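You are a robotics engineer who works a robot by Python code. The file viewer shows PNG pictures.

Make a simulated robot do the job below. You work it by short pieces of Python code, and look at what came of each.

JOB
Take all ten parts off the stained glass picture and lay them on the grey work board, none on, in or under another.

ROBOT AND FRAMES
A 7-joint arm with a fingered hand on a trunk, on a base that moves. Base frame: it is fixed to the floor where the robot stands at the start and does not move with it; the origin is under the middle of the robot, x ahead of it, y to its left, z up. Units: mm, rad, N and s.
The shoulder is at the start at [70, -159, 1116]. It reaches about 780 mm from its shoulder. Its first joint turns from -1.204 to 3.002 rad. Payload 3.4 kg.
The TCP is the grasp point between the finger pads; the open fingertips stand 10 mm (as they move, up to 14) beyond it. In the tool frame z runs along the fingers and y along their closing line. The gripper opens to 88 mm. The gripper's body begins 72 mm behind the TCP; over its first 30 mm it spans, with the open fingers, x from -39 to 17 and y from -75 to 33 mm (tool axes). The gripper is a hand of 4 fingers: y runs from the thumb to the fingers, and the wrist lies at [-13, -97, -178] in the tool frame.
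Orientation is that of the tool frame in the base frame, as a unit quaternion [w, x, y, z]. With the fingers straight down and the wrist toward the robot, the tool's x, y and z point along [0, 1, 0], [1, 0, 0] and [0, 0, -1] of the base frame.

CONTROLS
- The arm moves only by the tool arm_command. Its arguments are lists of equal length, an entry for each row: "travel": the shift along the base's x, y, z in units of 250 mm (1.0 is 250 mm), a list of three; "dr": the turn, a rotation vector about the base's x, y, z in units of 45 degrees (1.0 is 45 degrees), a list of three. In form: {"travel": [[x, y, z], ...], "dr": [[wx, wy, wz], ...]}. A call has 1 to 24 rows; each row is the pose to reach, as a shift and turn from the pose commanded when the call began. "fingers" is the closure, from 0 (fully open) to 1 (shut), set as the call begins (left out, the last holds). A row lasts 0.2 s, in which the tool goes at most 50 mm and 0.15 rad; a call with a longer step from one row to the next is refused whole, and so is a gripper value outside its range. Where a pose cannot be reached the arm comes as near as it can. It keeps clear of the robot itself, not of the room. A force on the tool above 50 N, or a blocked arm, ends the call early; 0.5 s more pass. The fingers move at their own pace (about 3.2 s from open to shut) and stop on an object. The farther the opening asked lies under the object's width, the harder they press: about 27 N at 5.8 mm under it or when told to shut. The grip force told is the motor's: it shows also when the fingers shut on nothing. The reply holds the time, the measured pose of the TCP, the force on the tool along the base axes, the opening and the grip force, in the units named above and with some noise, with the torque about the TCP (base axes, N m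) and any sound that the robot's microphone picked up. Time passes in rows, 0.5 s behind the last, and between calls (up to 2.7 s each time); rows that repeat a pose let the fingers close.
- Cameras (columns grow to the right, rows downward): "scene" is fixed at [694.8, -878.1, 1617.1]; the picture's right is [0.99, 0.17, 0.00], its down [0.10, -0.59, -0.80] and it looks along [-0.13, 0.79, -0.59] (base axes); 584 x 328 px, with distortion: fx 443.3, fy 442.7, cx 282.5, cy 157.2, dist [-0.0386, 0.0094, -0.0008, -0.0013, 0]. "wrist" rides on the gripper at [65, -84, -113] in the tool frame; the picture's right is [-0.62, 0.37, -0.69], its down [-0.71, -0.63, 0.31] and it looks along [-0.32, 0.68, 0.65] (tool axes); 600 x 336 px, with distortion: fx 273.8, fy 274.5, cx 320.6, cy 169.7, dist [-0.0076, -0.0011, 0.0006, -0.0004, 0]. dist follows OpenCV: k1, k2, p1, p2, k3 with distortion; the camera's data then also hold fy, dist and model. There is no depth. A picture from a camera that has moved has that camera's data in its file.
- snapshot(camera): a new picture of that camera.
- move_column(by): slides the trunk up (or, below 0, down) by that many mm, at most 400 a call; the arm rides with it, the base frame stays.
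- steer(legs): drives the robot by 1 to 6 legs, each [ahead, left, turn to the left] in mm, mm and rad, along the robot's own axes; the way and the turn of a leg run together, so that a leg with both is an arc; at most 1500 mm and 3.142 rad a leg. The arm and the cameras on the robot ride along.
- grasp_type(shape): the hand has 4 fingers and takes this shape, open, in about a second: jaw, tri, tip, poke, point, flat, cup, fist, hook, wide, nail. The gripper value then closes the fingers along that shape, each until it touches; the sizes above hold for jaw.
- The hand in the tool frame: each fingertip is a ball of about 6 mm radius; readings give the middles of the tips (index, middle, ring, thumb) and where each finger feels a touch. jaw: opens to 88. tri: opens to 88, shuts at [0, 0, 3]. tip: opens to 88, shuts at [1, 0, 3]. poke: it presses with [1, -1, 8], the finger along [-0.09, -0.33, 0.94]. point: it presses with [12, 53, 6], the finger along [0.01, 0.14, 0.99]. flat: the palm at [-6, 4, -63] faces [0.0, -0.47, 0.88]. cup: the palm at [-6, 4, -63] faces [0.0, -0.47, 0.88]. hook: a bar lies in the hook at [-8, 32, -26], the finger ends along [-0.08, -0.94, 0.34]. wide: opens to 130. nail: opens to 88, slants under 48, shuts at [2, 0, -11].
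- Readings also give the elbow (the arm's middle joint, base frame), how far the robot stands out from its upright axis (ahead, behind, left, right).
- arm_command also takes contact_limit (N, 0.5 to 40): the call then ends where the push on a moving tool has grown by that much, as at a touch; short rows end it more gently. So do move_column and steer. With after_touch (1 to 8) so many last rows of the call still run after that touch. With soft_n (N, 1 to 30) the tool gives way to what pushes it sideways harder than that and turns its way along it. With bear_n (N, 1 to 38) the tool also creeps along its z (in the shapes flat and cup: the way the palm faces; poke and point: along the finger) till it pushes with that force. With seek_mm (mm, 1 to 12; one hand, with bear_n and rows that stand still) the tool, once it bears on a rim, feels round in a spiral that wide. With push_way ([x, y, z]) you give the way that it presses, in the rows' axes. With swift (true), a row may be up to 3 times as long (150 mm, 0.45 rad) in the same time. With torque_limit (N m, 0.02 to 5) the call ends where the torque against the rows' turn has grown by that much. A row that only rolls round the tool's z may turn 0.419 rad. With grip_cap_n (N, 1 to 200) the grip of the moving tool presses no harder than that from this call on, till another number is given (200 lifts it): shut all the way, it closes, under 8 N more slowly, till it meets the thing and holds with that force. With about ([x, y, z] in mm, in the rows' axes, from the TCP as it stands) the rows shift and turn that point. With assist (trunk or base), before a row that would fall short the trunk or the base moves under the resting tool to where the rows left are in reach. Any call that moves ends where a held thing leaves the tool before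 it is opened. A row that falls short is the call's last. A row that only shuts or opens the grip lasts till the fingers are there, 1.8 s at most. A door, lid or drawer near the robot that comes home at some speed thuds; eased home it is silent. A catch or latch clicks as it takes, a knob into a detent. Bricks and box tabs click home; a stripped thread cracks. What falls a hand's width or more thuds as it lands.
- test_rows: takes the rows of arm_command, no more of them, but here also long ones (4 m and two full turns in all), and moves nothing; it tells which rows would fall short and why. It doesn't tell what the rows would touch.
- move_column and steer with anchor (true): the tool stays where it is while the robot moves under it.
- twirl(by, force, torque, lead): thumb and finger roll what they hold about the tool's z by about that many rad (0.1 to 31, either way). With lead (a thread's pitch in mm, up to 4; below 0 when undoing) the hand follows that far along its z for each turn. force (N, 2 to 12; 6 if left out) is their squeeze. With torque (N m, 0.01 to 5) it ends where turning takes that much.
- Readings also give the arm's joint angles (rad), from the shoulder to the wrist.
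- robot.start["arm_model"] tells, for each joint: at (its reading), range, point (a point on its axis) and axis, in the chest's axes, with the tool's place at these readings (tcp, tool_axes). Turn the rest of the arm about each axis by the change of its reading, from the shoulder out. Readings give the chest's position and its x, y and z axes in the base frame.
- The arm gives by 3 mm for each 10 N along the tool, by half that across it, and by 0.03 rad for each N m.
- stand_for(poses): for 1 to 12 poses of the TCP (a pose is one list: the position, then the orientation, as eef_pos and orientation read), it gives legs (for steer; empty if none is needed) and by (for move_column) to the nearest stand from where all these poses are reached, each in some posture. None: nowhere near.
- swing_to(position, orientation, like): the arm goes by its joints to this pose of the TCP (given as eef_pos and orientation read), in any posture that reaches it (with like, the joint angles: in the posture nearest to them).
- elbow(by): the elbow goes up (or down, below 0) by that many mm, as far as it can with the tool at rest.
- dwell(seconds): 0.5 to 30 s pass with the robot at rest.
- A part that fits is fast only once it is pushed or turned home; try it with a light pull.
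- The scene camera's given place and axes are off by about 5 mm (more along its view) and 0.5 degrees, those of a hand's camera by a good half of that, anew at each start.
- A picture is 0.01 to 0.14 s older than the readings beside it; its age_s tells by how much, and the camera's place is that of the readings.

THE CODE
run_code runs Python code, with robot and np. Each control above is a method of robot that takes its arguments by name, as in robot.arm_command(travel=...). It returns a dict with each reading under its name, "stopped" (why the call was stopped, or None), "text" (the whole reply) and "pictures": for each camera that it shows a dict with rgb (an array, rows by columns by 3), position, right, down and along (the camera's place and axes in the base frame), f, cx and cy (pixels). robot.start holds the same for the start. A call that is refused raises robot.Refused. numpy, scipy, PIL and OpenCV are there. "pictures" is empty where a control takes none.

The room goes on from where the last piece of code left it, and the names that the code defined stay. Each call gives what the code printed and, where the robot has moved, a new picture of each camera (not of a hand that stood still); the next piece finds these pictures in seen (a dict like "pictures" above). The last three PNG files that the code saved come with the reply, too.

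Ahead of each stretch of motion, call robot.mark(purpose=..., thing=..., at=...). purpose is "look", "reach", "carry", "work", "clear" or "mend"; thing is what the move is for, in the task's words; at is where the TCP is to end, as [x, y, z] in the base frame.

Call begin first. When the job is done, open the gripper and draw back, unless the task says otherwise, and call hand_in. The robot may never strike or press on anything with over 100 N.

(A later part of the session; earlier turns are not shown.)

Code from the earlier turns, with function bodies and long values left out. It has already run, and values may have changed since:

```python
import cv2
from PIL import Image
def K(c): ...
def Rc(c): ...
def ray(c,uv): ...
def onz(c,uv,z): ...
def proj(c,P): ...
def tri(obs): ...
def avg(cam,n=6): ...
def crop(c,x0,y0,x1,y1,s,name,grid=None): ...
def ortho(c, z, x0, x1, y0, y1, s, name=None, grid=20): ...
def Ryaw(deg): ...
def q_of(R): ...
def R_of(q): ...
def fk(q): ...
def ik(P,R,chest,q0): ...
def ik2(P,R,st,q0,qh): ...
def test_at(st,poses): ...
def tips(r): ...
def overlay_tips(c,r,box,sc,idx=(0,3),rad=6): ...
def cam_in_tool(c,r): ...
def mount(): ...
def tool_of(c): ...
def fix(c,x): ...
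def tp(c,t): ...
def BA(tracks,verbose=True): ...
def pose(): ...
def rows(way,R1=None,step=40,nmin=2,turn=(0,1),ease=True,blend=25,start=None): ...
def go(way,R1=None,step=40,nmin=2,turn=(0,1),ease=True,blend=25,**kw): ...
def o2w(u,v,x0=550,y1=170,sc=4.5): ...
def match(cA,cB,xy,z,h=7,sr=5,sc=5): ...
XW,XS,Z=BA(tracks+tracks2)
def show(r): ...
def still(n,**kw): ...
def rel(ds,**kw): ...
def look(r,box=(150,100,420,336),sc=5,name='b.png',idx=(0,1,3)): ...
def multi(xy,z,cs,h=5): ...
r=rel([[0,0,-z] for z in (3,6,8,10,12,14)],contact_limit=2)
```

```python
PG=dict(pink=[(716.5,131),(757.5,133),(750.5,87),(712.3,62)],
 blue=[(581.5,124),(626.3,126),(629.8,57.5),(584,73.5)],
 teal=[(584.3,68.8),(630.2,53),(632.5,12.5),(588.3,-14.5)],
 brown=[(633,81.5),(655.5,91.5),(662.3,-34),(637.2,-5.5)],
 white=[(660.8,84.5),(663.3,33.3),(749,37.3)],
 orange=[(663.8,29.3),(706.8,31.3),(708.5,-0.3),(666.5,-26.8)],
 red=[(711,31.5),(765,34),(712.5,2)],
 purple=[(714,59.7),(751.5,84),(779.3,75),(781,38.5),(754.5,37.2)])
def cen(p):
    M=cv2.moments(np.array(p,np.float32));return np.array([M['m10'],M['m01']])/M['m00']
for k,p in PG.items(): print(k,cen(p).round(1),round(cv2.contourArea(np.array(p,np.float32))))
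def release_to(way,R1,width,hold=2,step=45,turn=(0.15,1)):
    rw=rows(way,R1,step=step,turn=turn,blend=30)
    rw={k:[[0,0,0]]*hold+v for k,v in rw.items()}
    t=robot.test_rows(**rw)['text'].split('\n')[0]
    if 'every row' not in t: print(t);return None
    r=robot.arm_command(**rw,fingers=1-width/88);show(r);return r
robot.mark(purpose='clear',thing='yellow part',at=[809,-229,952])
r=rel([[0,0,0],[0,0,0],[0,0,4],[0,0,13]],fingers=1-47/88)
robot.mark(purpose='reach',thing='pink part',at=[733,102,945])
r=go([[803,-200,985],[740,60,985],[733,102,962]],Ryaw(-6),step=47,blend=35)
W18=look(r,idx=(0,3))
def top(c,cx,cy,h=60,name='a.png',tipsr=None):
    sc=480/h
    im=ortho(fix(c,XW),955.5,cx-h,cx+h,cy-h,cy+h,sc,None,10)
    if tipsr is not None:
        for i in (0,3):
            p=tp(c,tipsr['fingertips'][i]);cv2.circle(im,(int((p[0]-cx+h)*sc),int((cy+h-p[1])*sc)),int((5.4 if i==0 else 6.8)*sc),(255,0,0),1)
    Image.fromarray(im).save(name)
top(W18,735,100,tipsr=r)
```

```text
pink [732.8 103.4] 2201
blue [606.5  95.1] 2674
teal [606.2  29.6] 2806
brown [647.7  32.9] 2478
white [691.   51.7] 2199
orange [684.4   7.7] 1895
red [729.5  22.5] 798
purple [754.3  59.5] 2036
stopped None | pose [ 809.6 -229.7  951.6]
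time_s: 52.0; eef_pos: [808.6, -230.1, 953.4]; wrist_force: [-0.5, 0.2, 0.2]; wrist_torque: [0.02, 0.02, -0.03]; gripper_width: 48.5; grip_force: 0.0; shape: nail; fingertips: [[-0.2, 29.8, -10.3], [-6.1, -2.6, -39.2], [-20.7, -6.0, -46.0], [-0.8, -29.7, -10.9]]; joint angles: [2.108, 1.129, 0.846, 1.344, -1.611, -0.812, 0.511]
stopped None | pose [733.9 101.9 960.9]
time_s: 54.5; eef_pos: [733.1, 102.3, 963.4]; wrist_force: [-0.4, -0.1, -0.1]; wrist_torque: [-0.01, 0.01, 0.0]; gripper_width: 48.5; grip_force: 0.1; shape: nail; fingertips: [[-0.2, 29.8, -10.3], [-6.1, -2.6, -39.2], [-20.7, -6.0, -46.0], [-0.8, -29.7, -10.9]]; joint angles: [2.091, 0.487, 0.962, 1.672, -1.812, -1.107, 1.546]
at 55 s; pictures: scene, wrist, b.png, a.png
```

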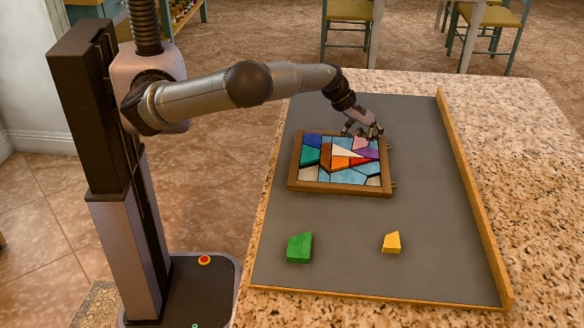

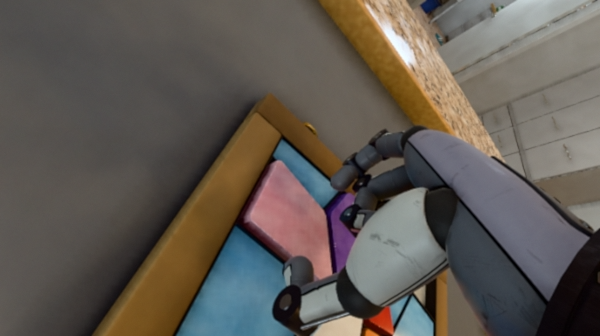

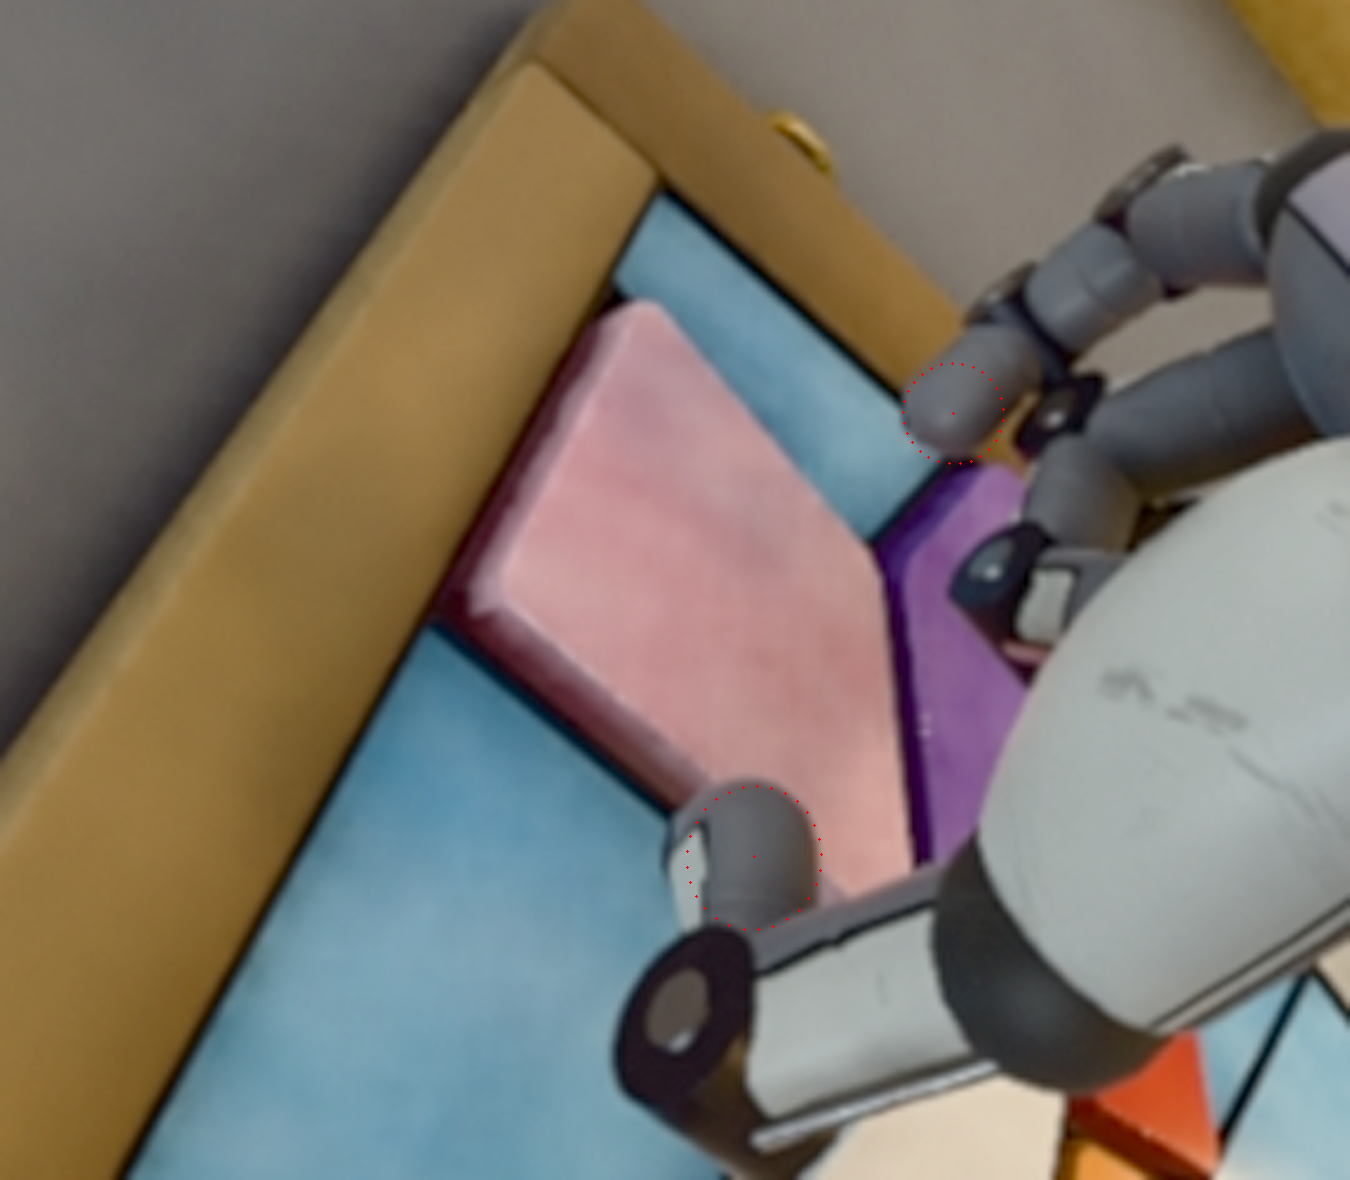

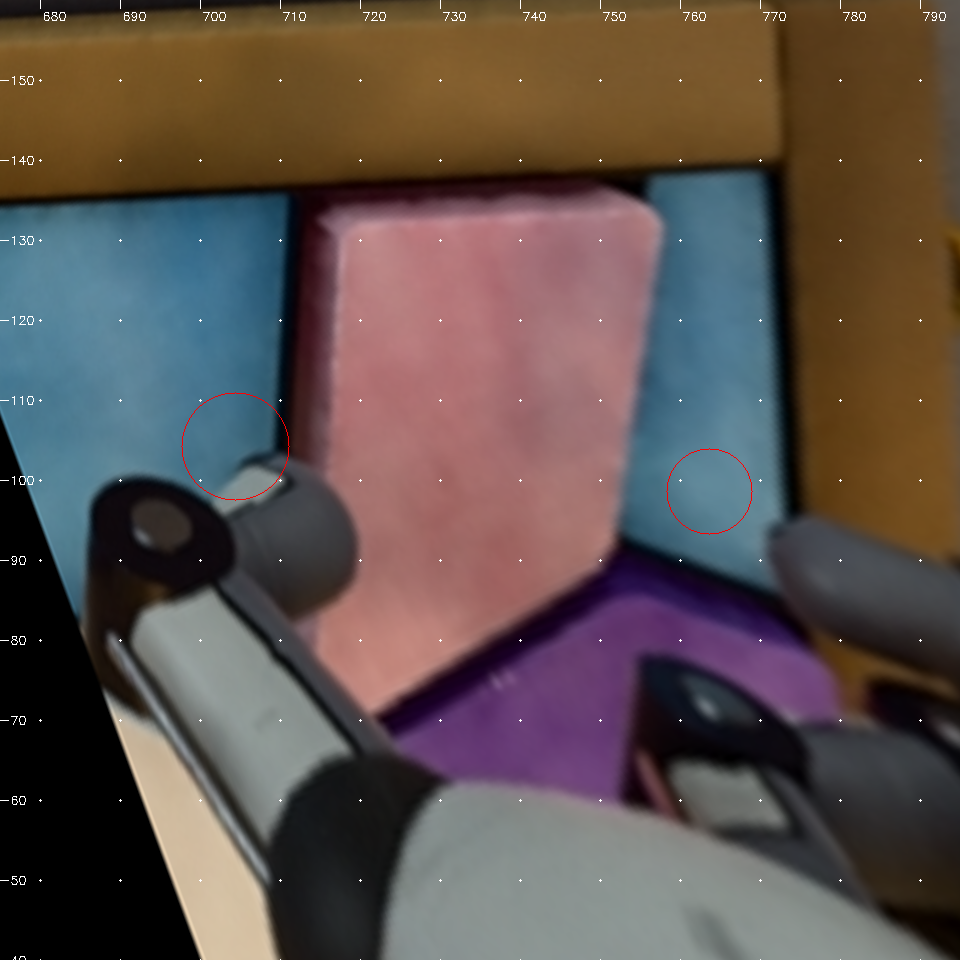

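```python
r=rel([[0.5,1.5,-z] for z in (4,8,12,15,17,19,21,23)],contact_limit=2.5)
r=still(5,fingers=1,bear_n=4,grip_cap_n=10)
W19=look(r,idx=(0,3),name='a.png')
if 28<r['gripper_width']<38:
    robot.mark(purpose='carry',thing='pink part',at=[720,250,938])
    r=rel([[0,0,z] for z in (2,4,7,12,18,24,30)])
    W20=look(r,idx=(0,3))
```

```text
stopped stopped in row 8: the force on the tool changed by as much as was asked; the commanded pose now lies on the row's line, as far along as the tool got | pose [732.4 105.  943.4]
time_s: 56.8; eef_pos: [732.0, 104.0, 944.0]; wrist_force: [-0.1, -0.4, 0.7]; wrist_torque: [-0.01, -0.01, -0.04]; gripper_width: 48.2; grip_force: 0.1; shape: nail; fingertips: [[-0.2, 29.8, -10.3], [-6.1, -2.6, -39.2], [-20.7, -6.0, -46.0], [-0.8, -29.7, -10.9]]; touch: [-, -, -, [-2.7, -25.5, -4.1]]; joint angles: [2.065, 0.471, 0.937, 1.67, -1.84, -1.079, 1.583]; stopped in row 8: the force on the tool changed by as much as was asked; the commanded pose now lies on the row's line, as far along as the tool got
stopped None | pose [734.3 104.7 943. ]
time_s: 59.2; eef_pos: [733.0, 102.7, 944.7]; wrist_force: [0.3, -0.9, 4.1]; mean force: [1.43, -0.36, 3.87]; wrist_torque: [0.0, -0.03, 0.0]; gripper_width: 38.3; grip_force: 5.4; shape: nail; fingertips: [[0.6, 25.4, -9.3], [-6.8, -3.3, -44.1], [-21.1, -4.9, -50.2], [1.1, -26.2, -10.7]]; touch: [[-1.3, 21.8, -4.8], -, -, [-2.0, -21.7, -3.8]]; joint angles: [2.065, 0.469, 0.935, 1.667, -1.843, -1.075, 1.585]
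at 59 s; pictures: scene, wrist, a.png
```

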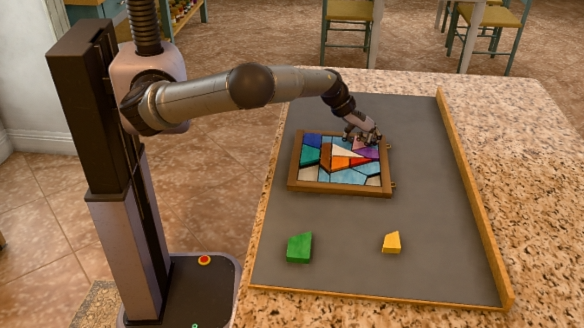

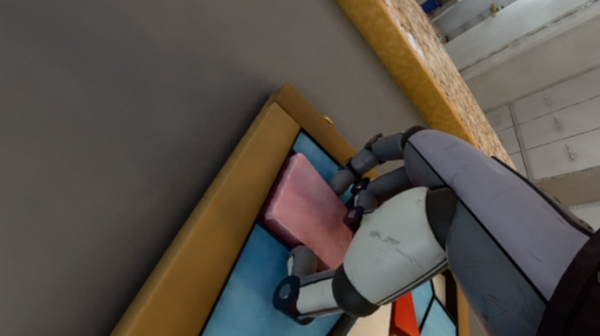

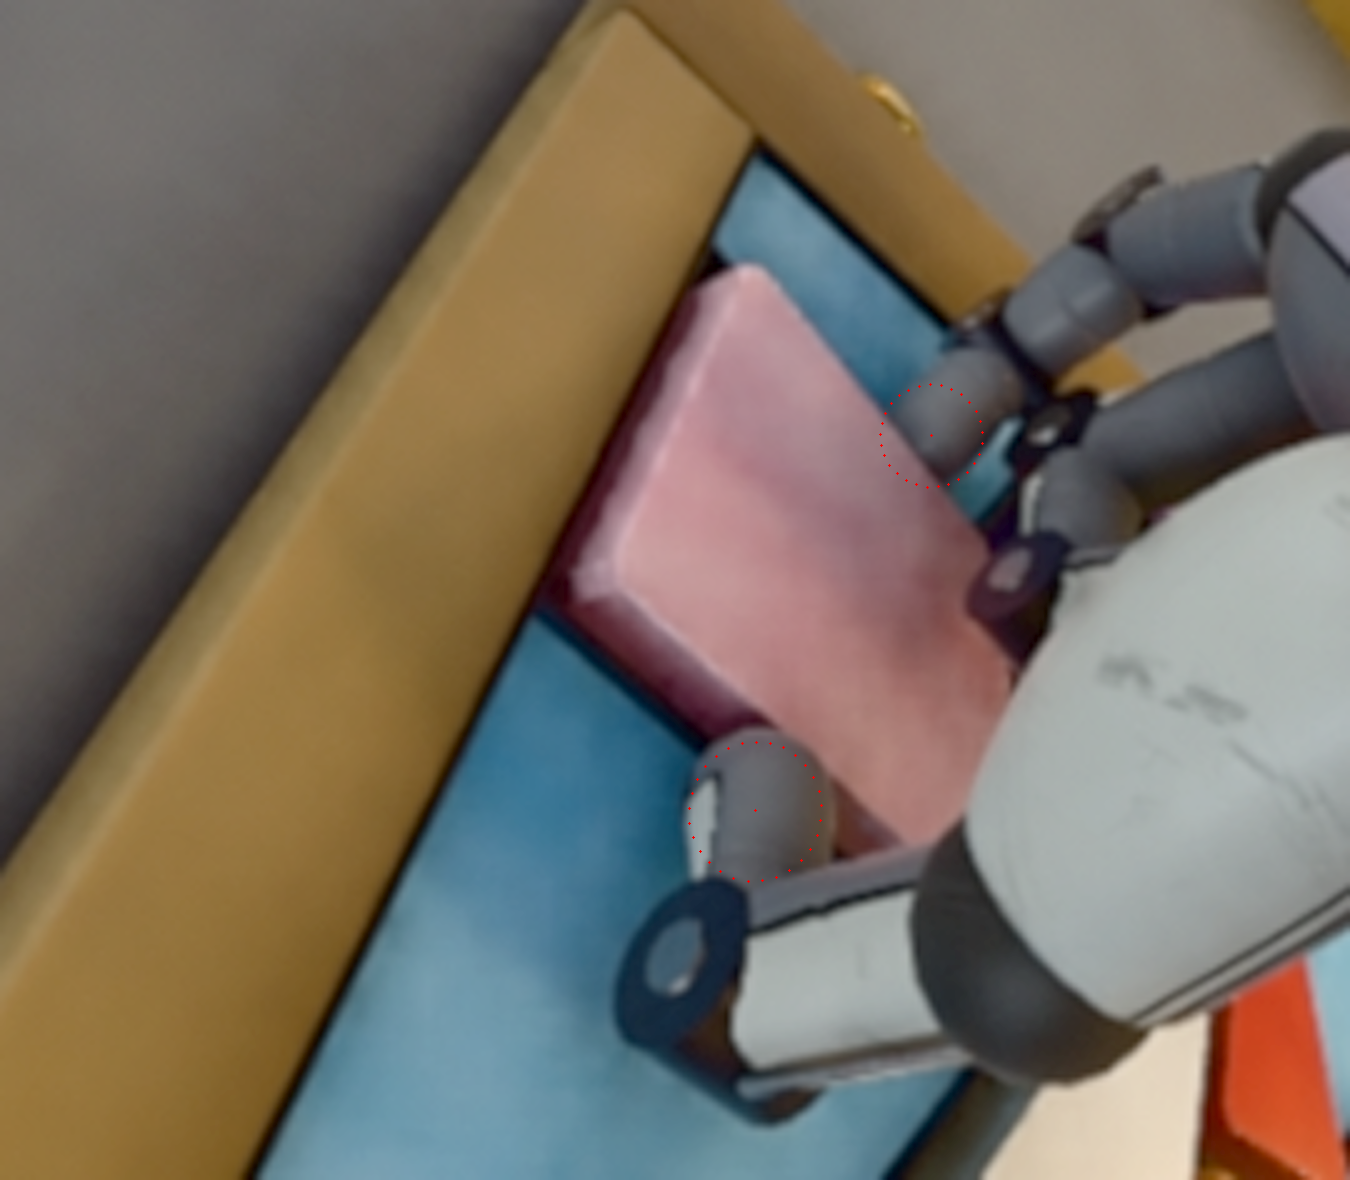

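```python
r=rel([[0,0,1.5],[0,0,2.8]],grip_cap_n=4)
W19=look(r,idx=(0,3),name='a.png')
```

```text
stopped None | pose [733.9 103.7 944.6]
time_s: 60.1; eef_pos: [732.9, 102.6, 945.1]; wrist_force: [2.6, 0.3, 0.9]; wrist_torque: [-0.03, 0.01, 0.01]; gripper_width: 38.0; grip_force: 4.1; shape: nail; fingertips: [[0.6, 25.4, -9.3], [-6.3, -1.4, -47.1], [-20.3, -3.9, -52.6], [1.1, -26.2, -10.7]]; touch: [[0.2, 22.1, -5.0], -, -, [-2.3, -21.4, -3.6]]; joint angles: [2.068, 0.471, 0.935, 1.669, -1.84, -1.077, 1.581]
at 60 s; pictures: scene, wrist, a.png
```

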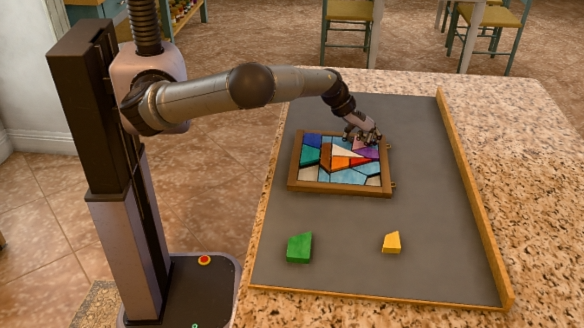

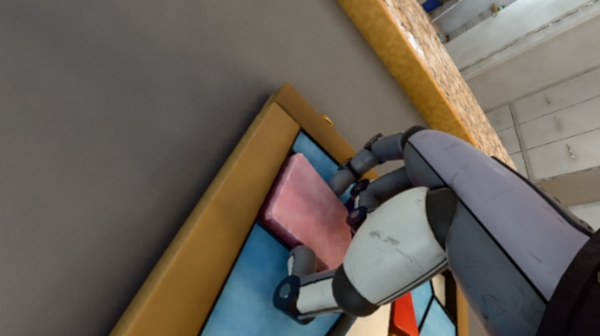

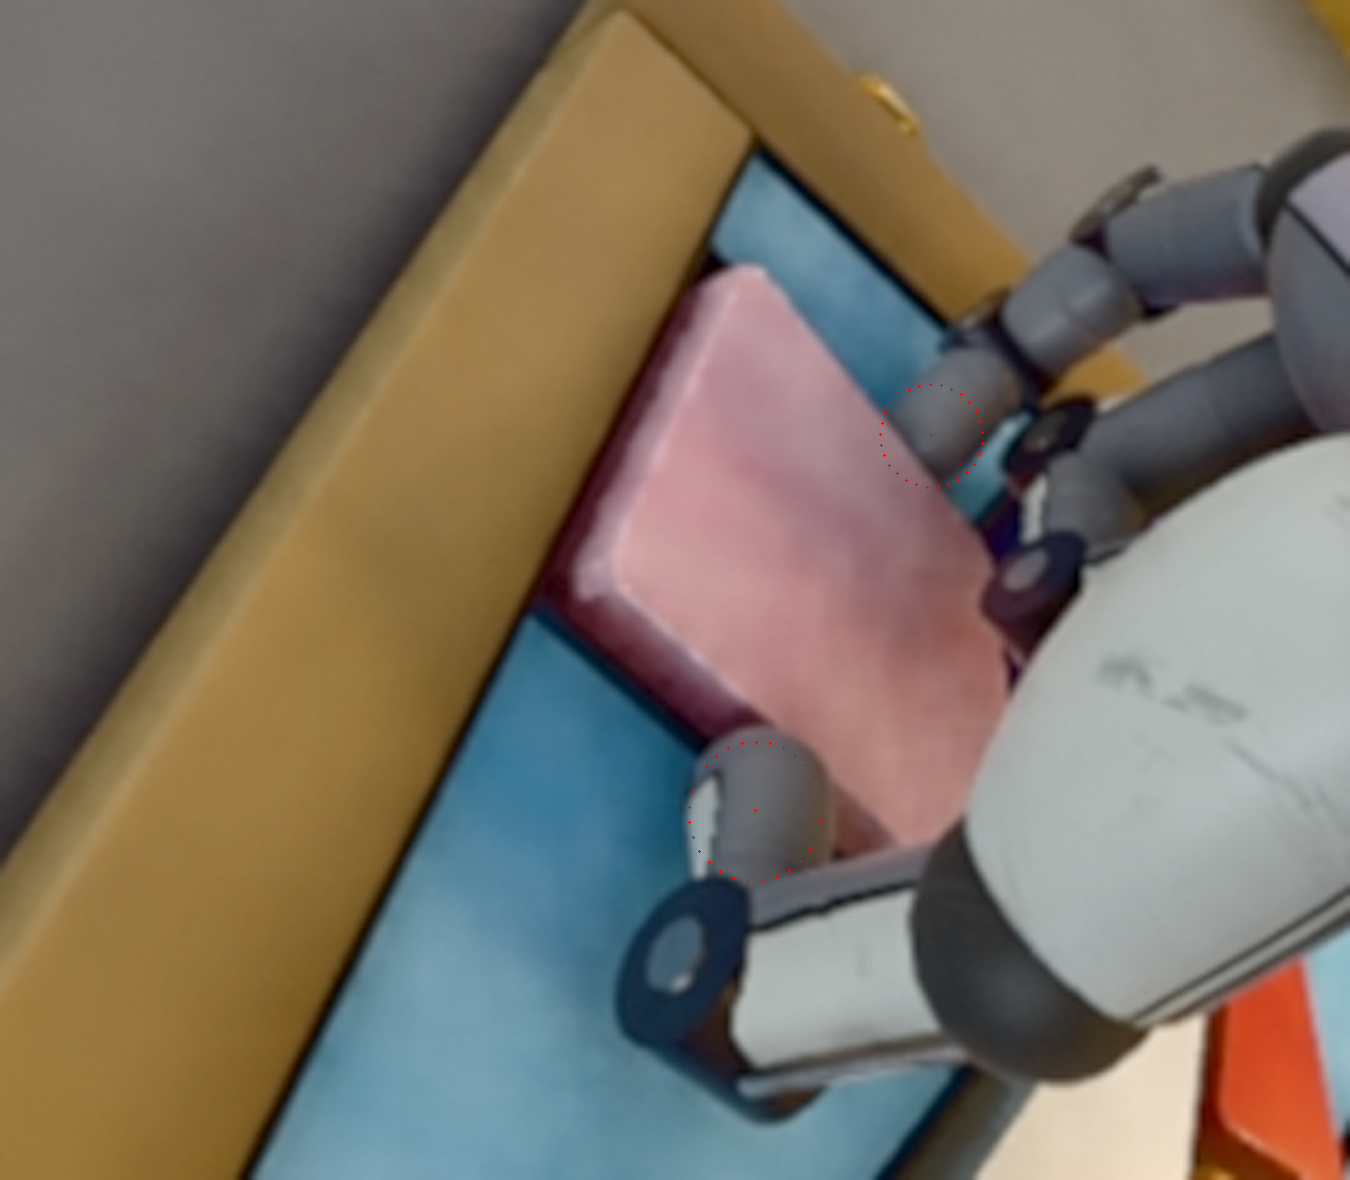

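```python
r=rel([[0.5,0,1.2],[1,0,2.0]])
W19=look(r,idx=(0,3),name='a.png')
```

```text
stopped None | pose [734.8 103.4 944.8]
time_s: 61.1; eef_pos: [734.0, 103.3, 947.0]; wrist_force: [0.9, -0.2, -0.9]; wrist_torque: [0.01, 0.01, -0.03]; gripper_width: 35.0; grip_force: 3.7; shape: nail; fingertips: [[1.0, 23.9, -10.1], [-6.5, -1.9, -46.1], [-21.0, -5.4, -53.8], [0.4, -23.4, -11.3]]; touch: [[1.1, 19.9, -6.6], -, -, [1.1, -18.8, -9.7]]; joint angles: [2.07, 0.471, 0.937, 1.665, -1.834, -1.077, 1.576]
at 61 s; pictures: scene, wrist, a.png
```

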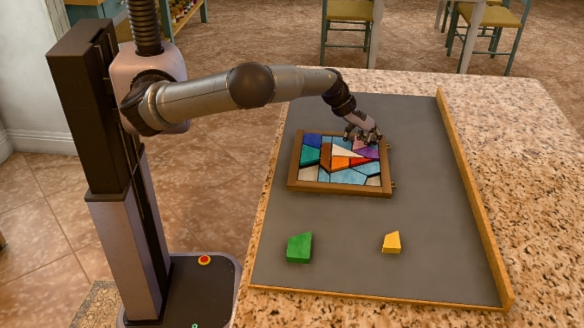

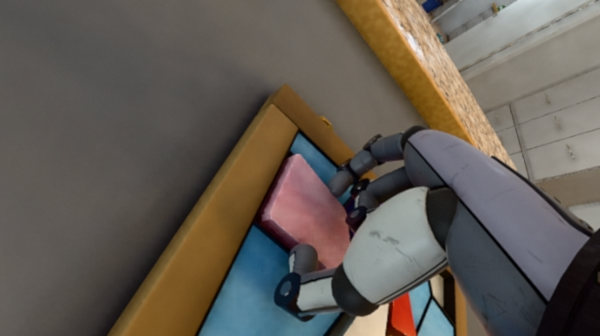

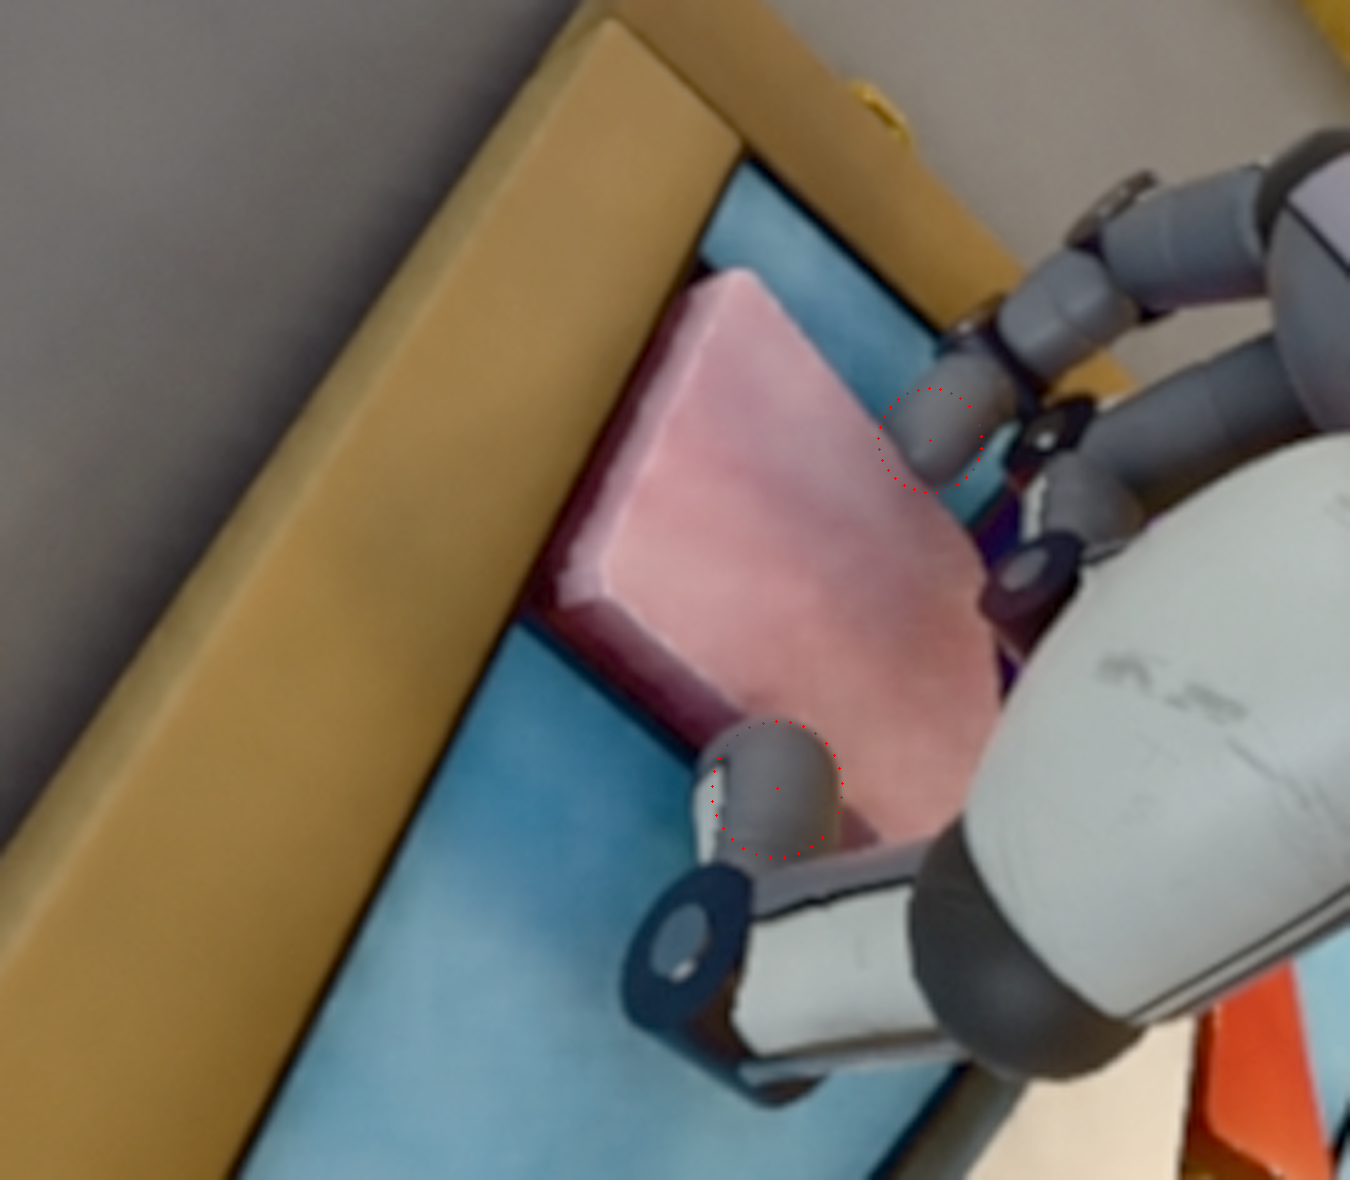

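```python
r=still(3,bear_n=4,grip_cap_n=10)
W19=look(r,idx=(0,3),name='a.png')
if 28<r['gripper_width']<36:
    robot.mark(purpose='carry',thing='pink part',at=[720,250,938])
    r=rel([[0,0,z] for z in (2,4,7,12,18,24,30)])
    W20=look(r,idx=(0,3))
```

```text
stopped None | pose [734.1 104.5 944.5]
time_s: 62.0; eef_pos: [733.5, 103.0, 945.0]; wrist_force: [1.2, -0.6, 5.4]; mean force: [0.09, -0.39, 2.36]; wrist_torque: [0.0, 0.0, 0.03]; gripper_width: 32.4; grip_force: 10.3; shape: nail; fingertips: [[0.5, 21.3, -11.1], [-7.4, -2.1, -49.0], [-20.7, -4.1, -54.6], [1.5, -24.8, -11.9]]; touch: [[0.5, 19.3, -9.2], -, -, [-0.4, -18.6, -7.9]]; joint angles: [2.066, 0.469, 0.934, 1.663, -1.838, -1.072, 1.58]
stopped None | pose [735.3 103.4 971.7]
time_s: 64.0; eef_pos: [732.4, 103.6, 973.7]; wrist_force: [0.1, -0.1, -1.3]; wrist_torque: [-0.01, 0.01, 0.01]; gripper_width: 31.6; grip_force: 9.9; shape: nail; fingertips: [[0.6, 22.2, -9.8], [-7.4, -2.1, -49.0], [-20.7, -4.1, -54.6], [1.3, -25.3, -10.8]]; touch: [[-0.3, 18.4, -8.6], -, -, [-2.0, -20.3, -5.5]]; joint angles: [2.122, 0.475, 0.951, 1.658, -1.772, -1.101, 1.525]
at 64 s; pictures: scene, wrist, a.png, b.png
```

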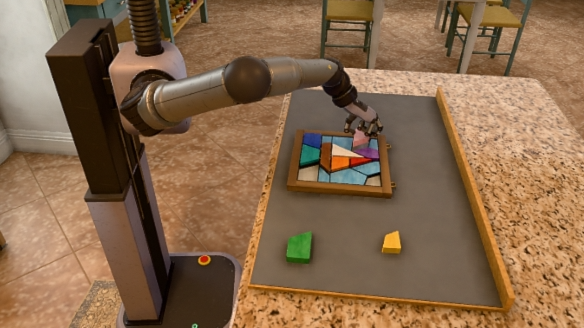

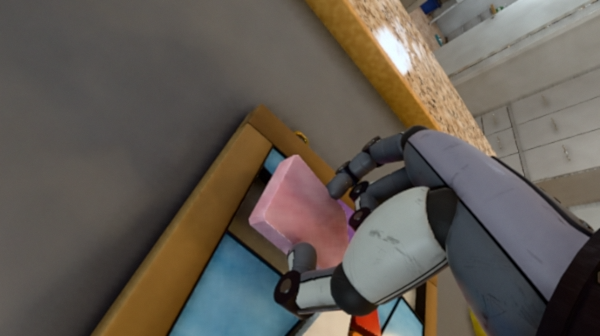

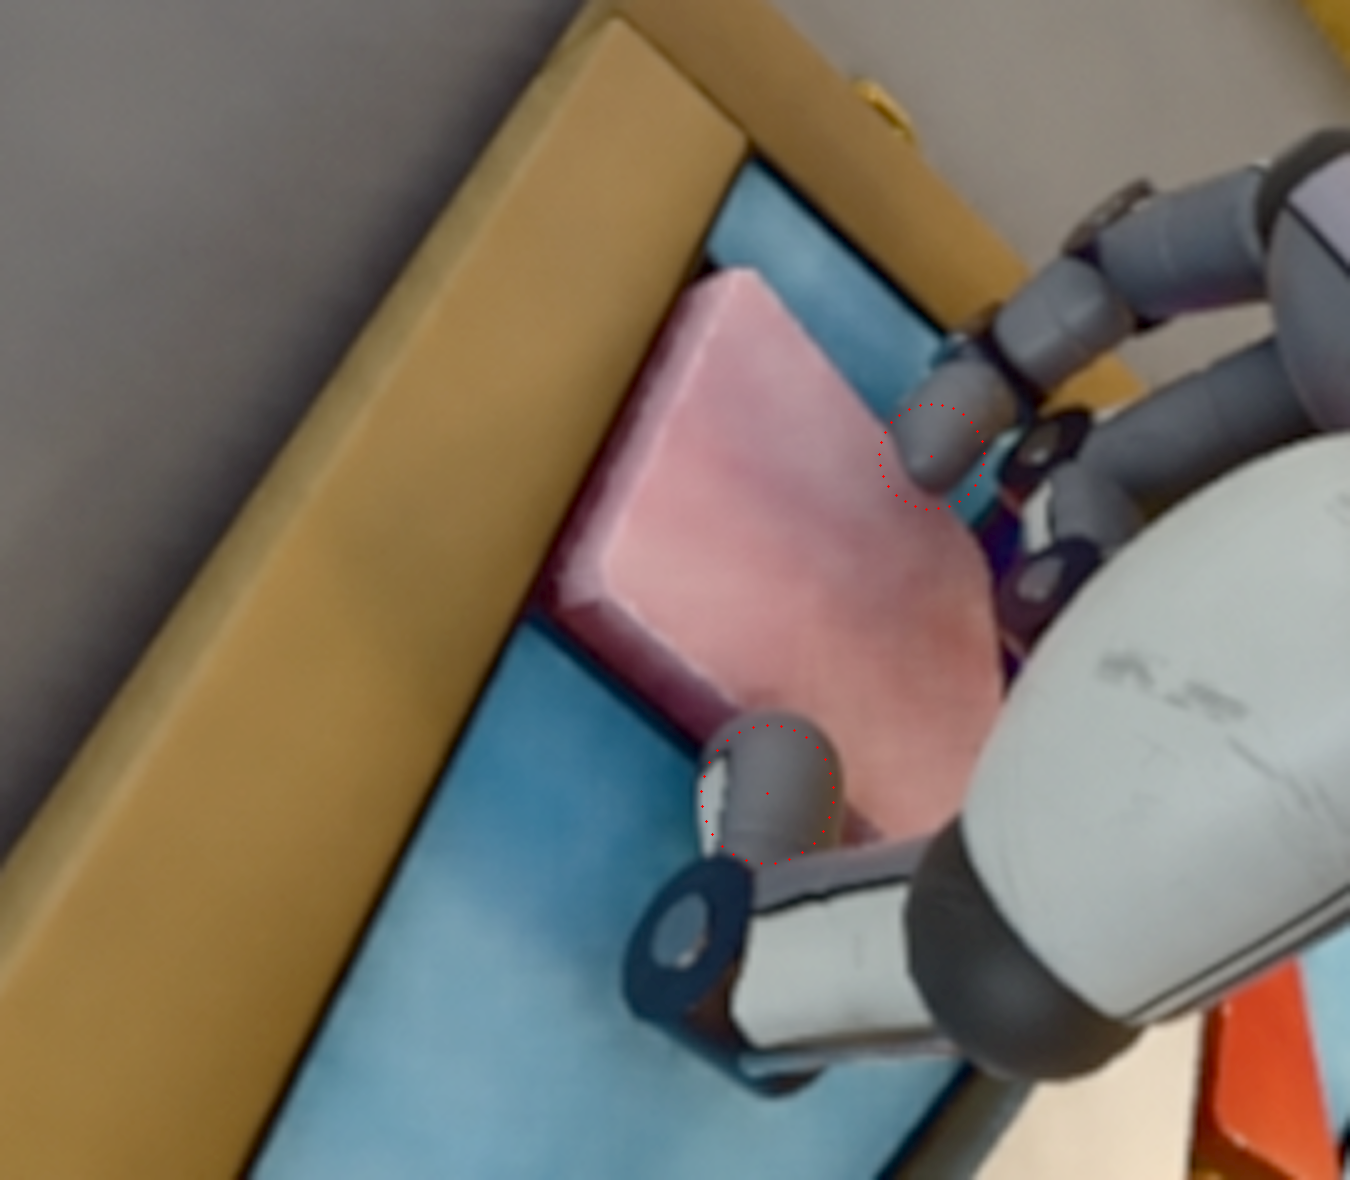

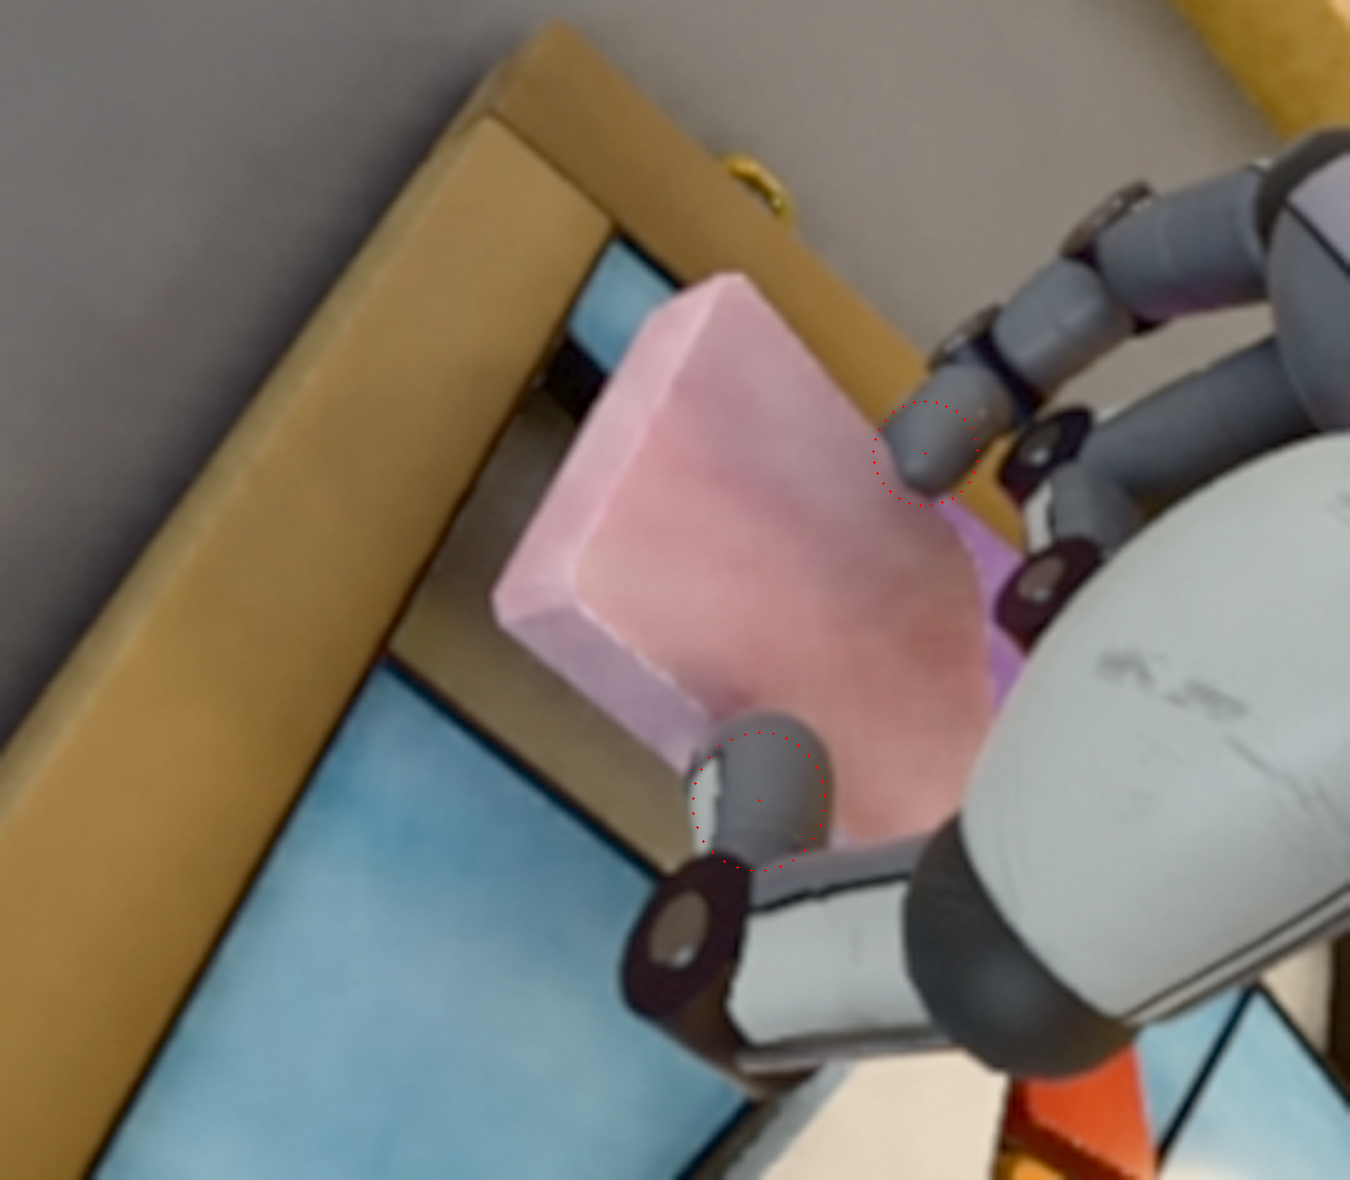

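```python
def go(way,R1=None,step=40,nmin=2,turn=(0,1),ease=True,blend=25,**kw):
    rw=rows(way,R1,step,nmin,turn,ease,blend)
    t=robot.test_rows(**rw)['text'].split('\n')[0]
    assert 'every row' in t,t
    r=robot.arm_command(**rw,**kw);show(r);return r
r=go([[725,195,972],[715,255,948]],None,step=30,blend=40)
assert r['stopped'] is None
r=rel([[0,0,-z] for z in (3,6,8,10,12,14)],contact_limit=2)
W21=look(r,idx=(0,3))
```

```text
stopped None | pose [714.6 254.8 948.1]
time_s: 66.1; eef_pos: [714.6, 254.4, 948.9]; wrist_force: [0.2, -0.2, -0.5]; wrist_torque: [-0.01, 0.02, -0.02]; gripper_width: 31.6; grip_force: 9.6; shape: nail; fingertips: [[0.6, 22.2, -9.8], [-7.4, -2.1, -49.0], [-20.7, -4.1, -54.6], [1.3, -25.3, -10.8]]; touch: [[0.3, 18.3, -7.7], -, -, [-2.0, -20.3, -5.2]]; joint angles: [1.957, 0.003, 1.042, 1.264, -1.703, -1.178, 1.614]
stopped stopped in row 6: the force on the tool changed by as much as was asked; the commanded pose now lies on the row's line, as far along as the tool got | pose [714.3 254.2 940. ]
time_s: 67.7; eef_pos: [713.2, 255.4, 940.2]; wrist_force: [-0.1, -0.1, -0.8]; wrist_torque: [0.0, 0.05, 0.02]; gripper_width: 31.4; grip_force: 9.9; shape: nail; fingertips: [[0.6, 22.2, -9.8], [-7.4, -2.1, -49.0], [-20.7, -4.1, -54.6], [1.3, -25.3, -10.8]]; touch: [[0.5, 17.3, -7.6], -, -, [-1.4, -20.5, -5.4]]; joint angles: [1.946, -0.002, 1.03, 1.264, -1.709, -1.166, 1.627]; stopped in row 6: the force on the tool changed by as much as was asked; the commanded pose now lies on the row's line, as far along as the tool got
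at 68 s; pictures: scene, wrist, b.png
```

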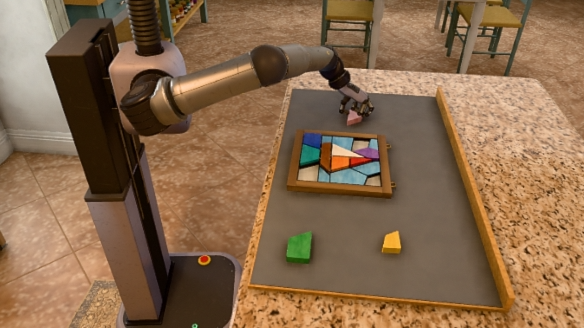

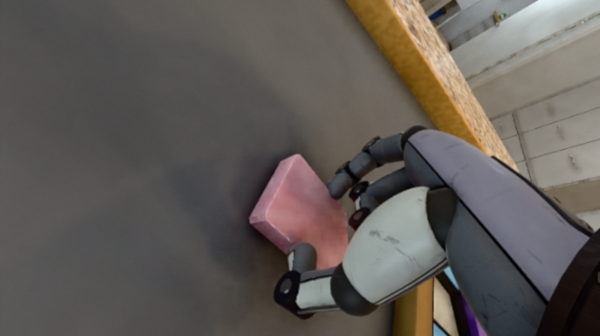

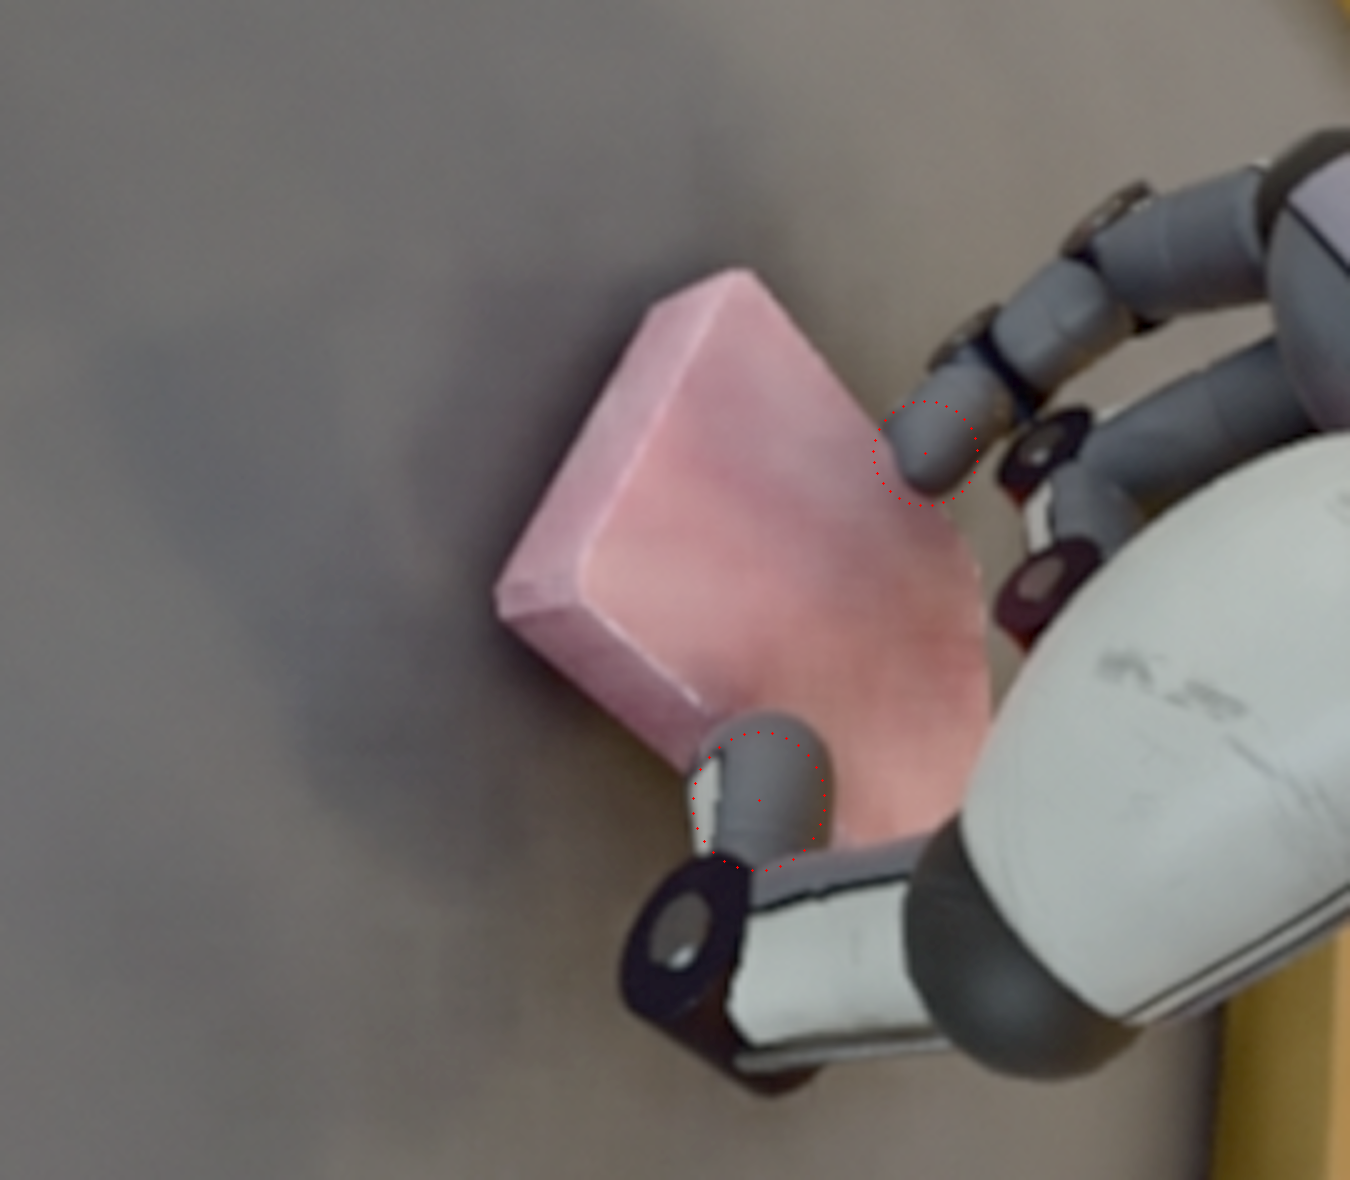

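```python
robot.mark(purpose='clear',thing='pink part',at=[714,254,953])
r=rel([[0,0,0],[0,0,0],[0,0,4],[0,0,13]],fingers=1-48/88)
robot.mark(purpose='reach',thing='blue part',at=[605.5,95,945])
r=go([[700,235,978],[615,112,978],[605.5,95,960]],Ryaw(2.9),step=45,blend=30)
W22=look(r,idx=(0,3))
top(W22,610,95,tipsr=r)
```

```text
stopped None | pose [713.5 257.  952.7]
time_s: 69.8; eef_pos: [713.2, 257.3, 953.9]; wrist_force: [0.1, 0.3, -0.8]; wrist_torque: [0.0, 0.01, -0.01]; gripper_width: 48.2; grip_force: 0.1; shape: nail; fingertips: [[0.1, 29.9, -9.8], [-6.9, -2.8, -40.1], [-20.8, -5.4, -44.8], [-0.6, -31.7, -10.7]]; joint angles: [1.969, -0.002, 1.04, 1.26, -1.688, -1.178, 1.609]
stopped None | pose [607.   93.4 959.4]
time_s: 72.3; eef_pos: [606.0, 92.0, 957.9]; wrist_force: [0.1, -0.2, -0.2]; wrist_torque: [0.0, 0.01, -0.02]; gripper_width: 48.2; grip_force: 0.1; shape: nail; fingertips: [[0.1, 29.9, -9.8], [-6.9, -2.8, -40.1], [-20.8, -5.4, -44.8], [-0.6, -31.7, -10.7]]; joint angles: [2.281, 0.632, 0.911, 2.227, -1.922, -1.145, 1.785]
at 72 s; pictures: scene, wrist, b.png, a.png
```

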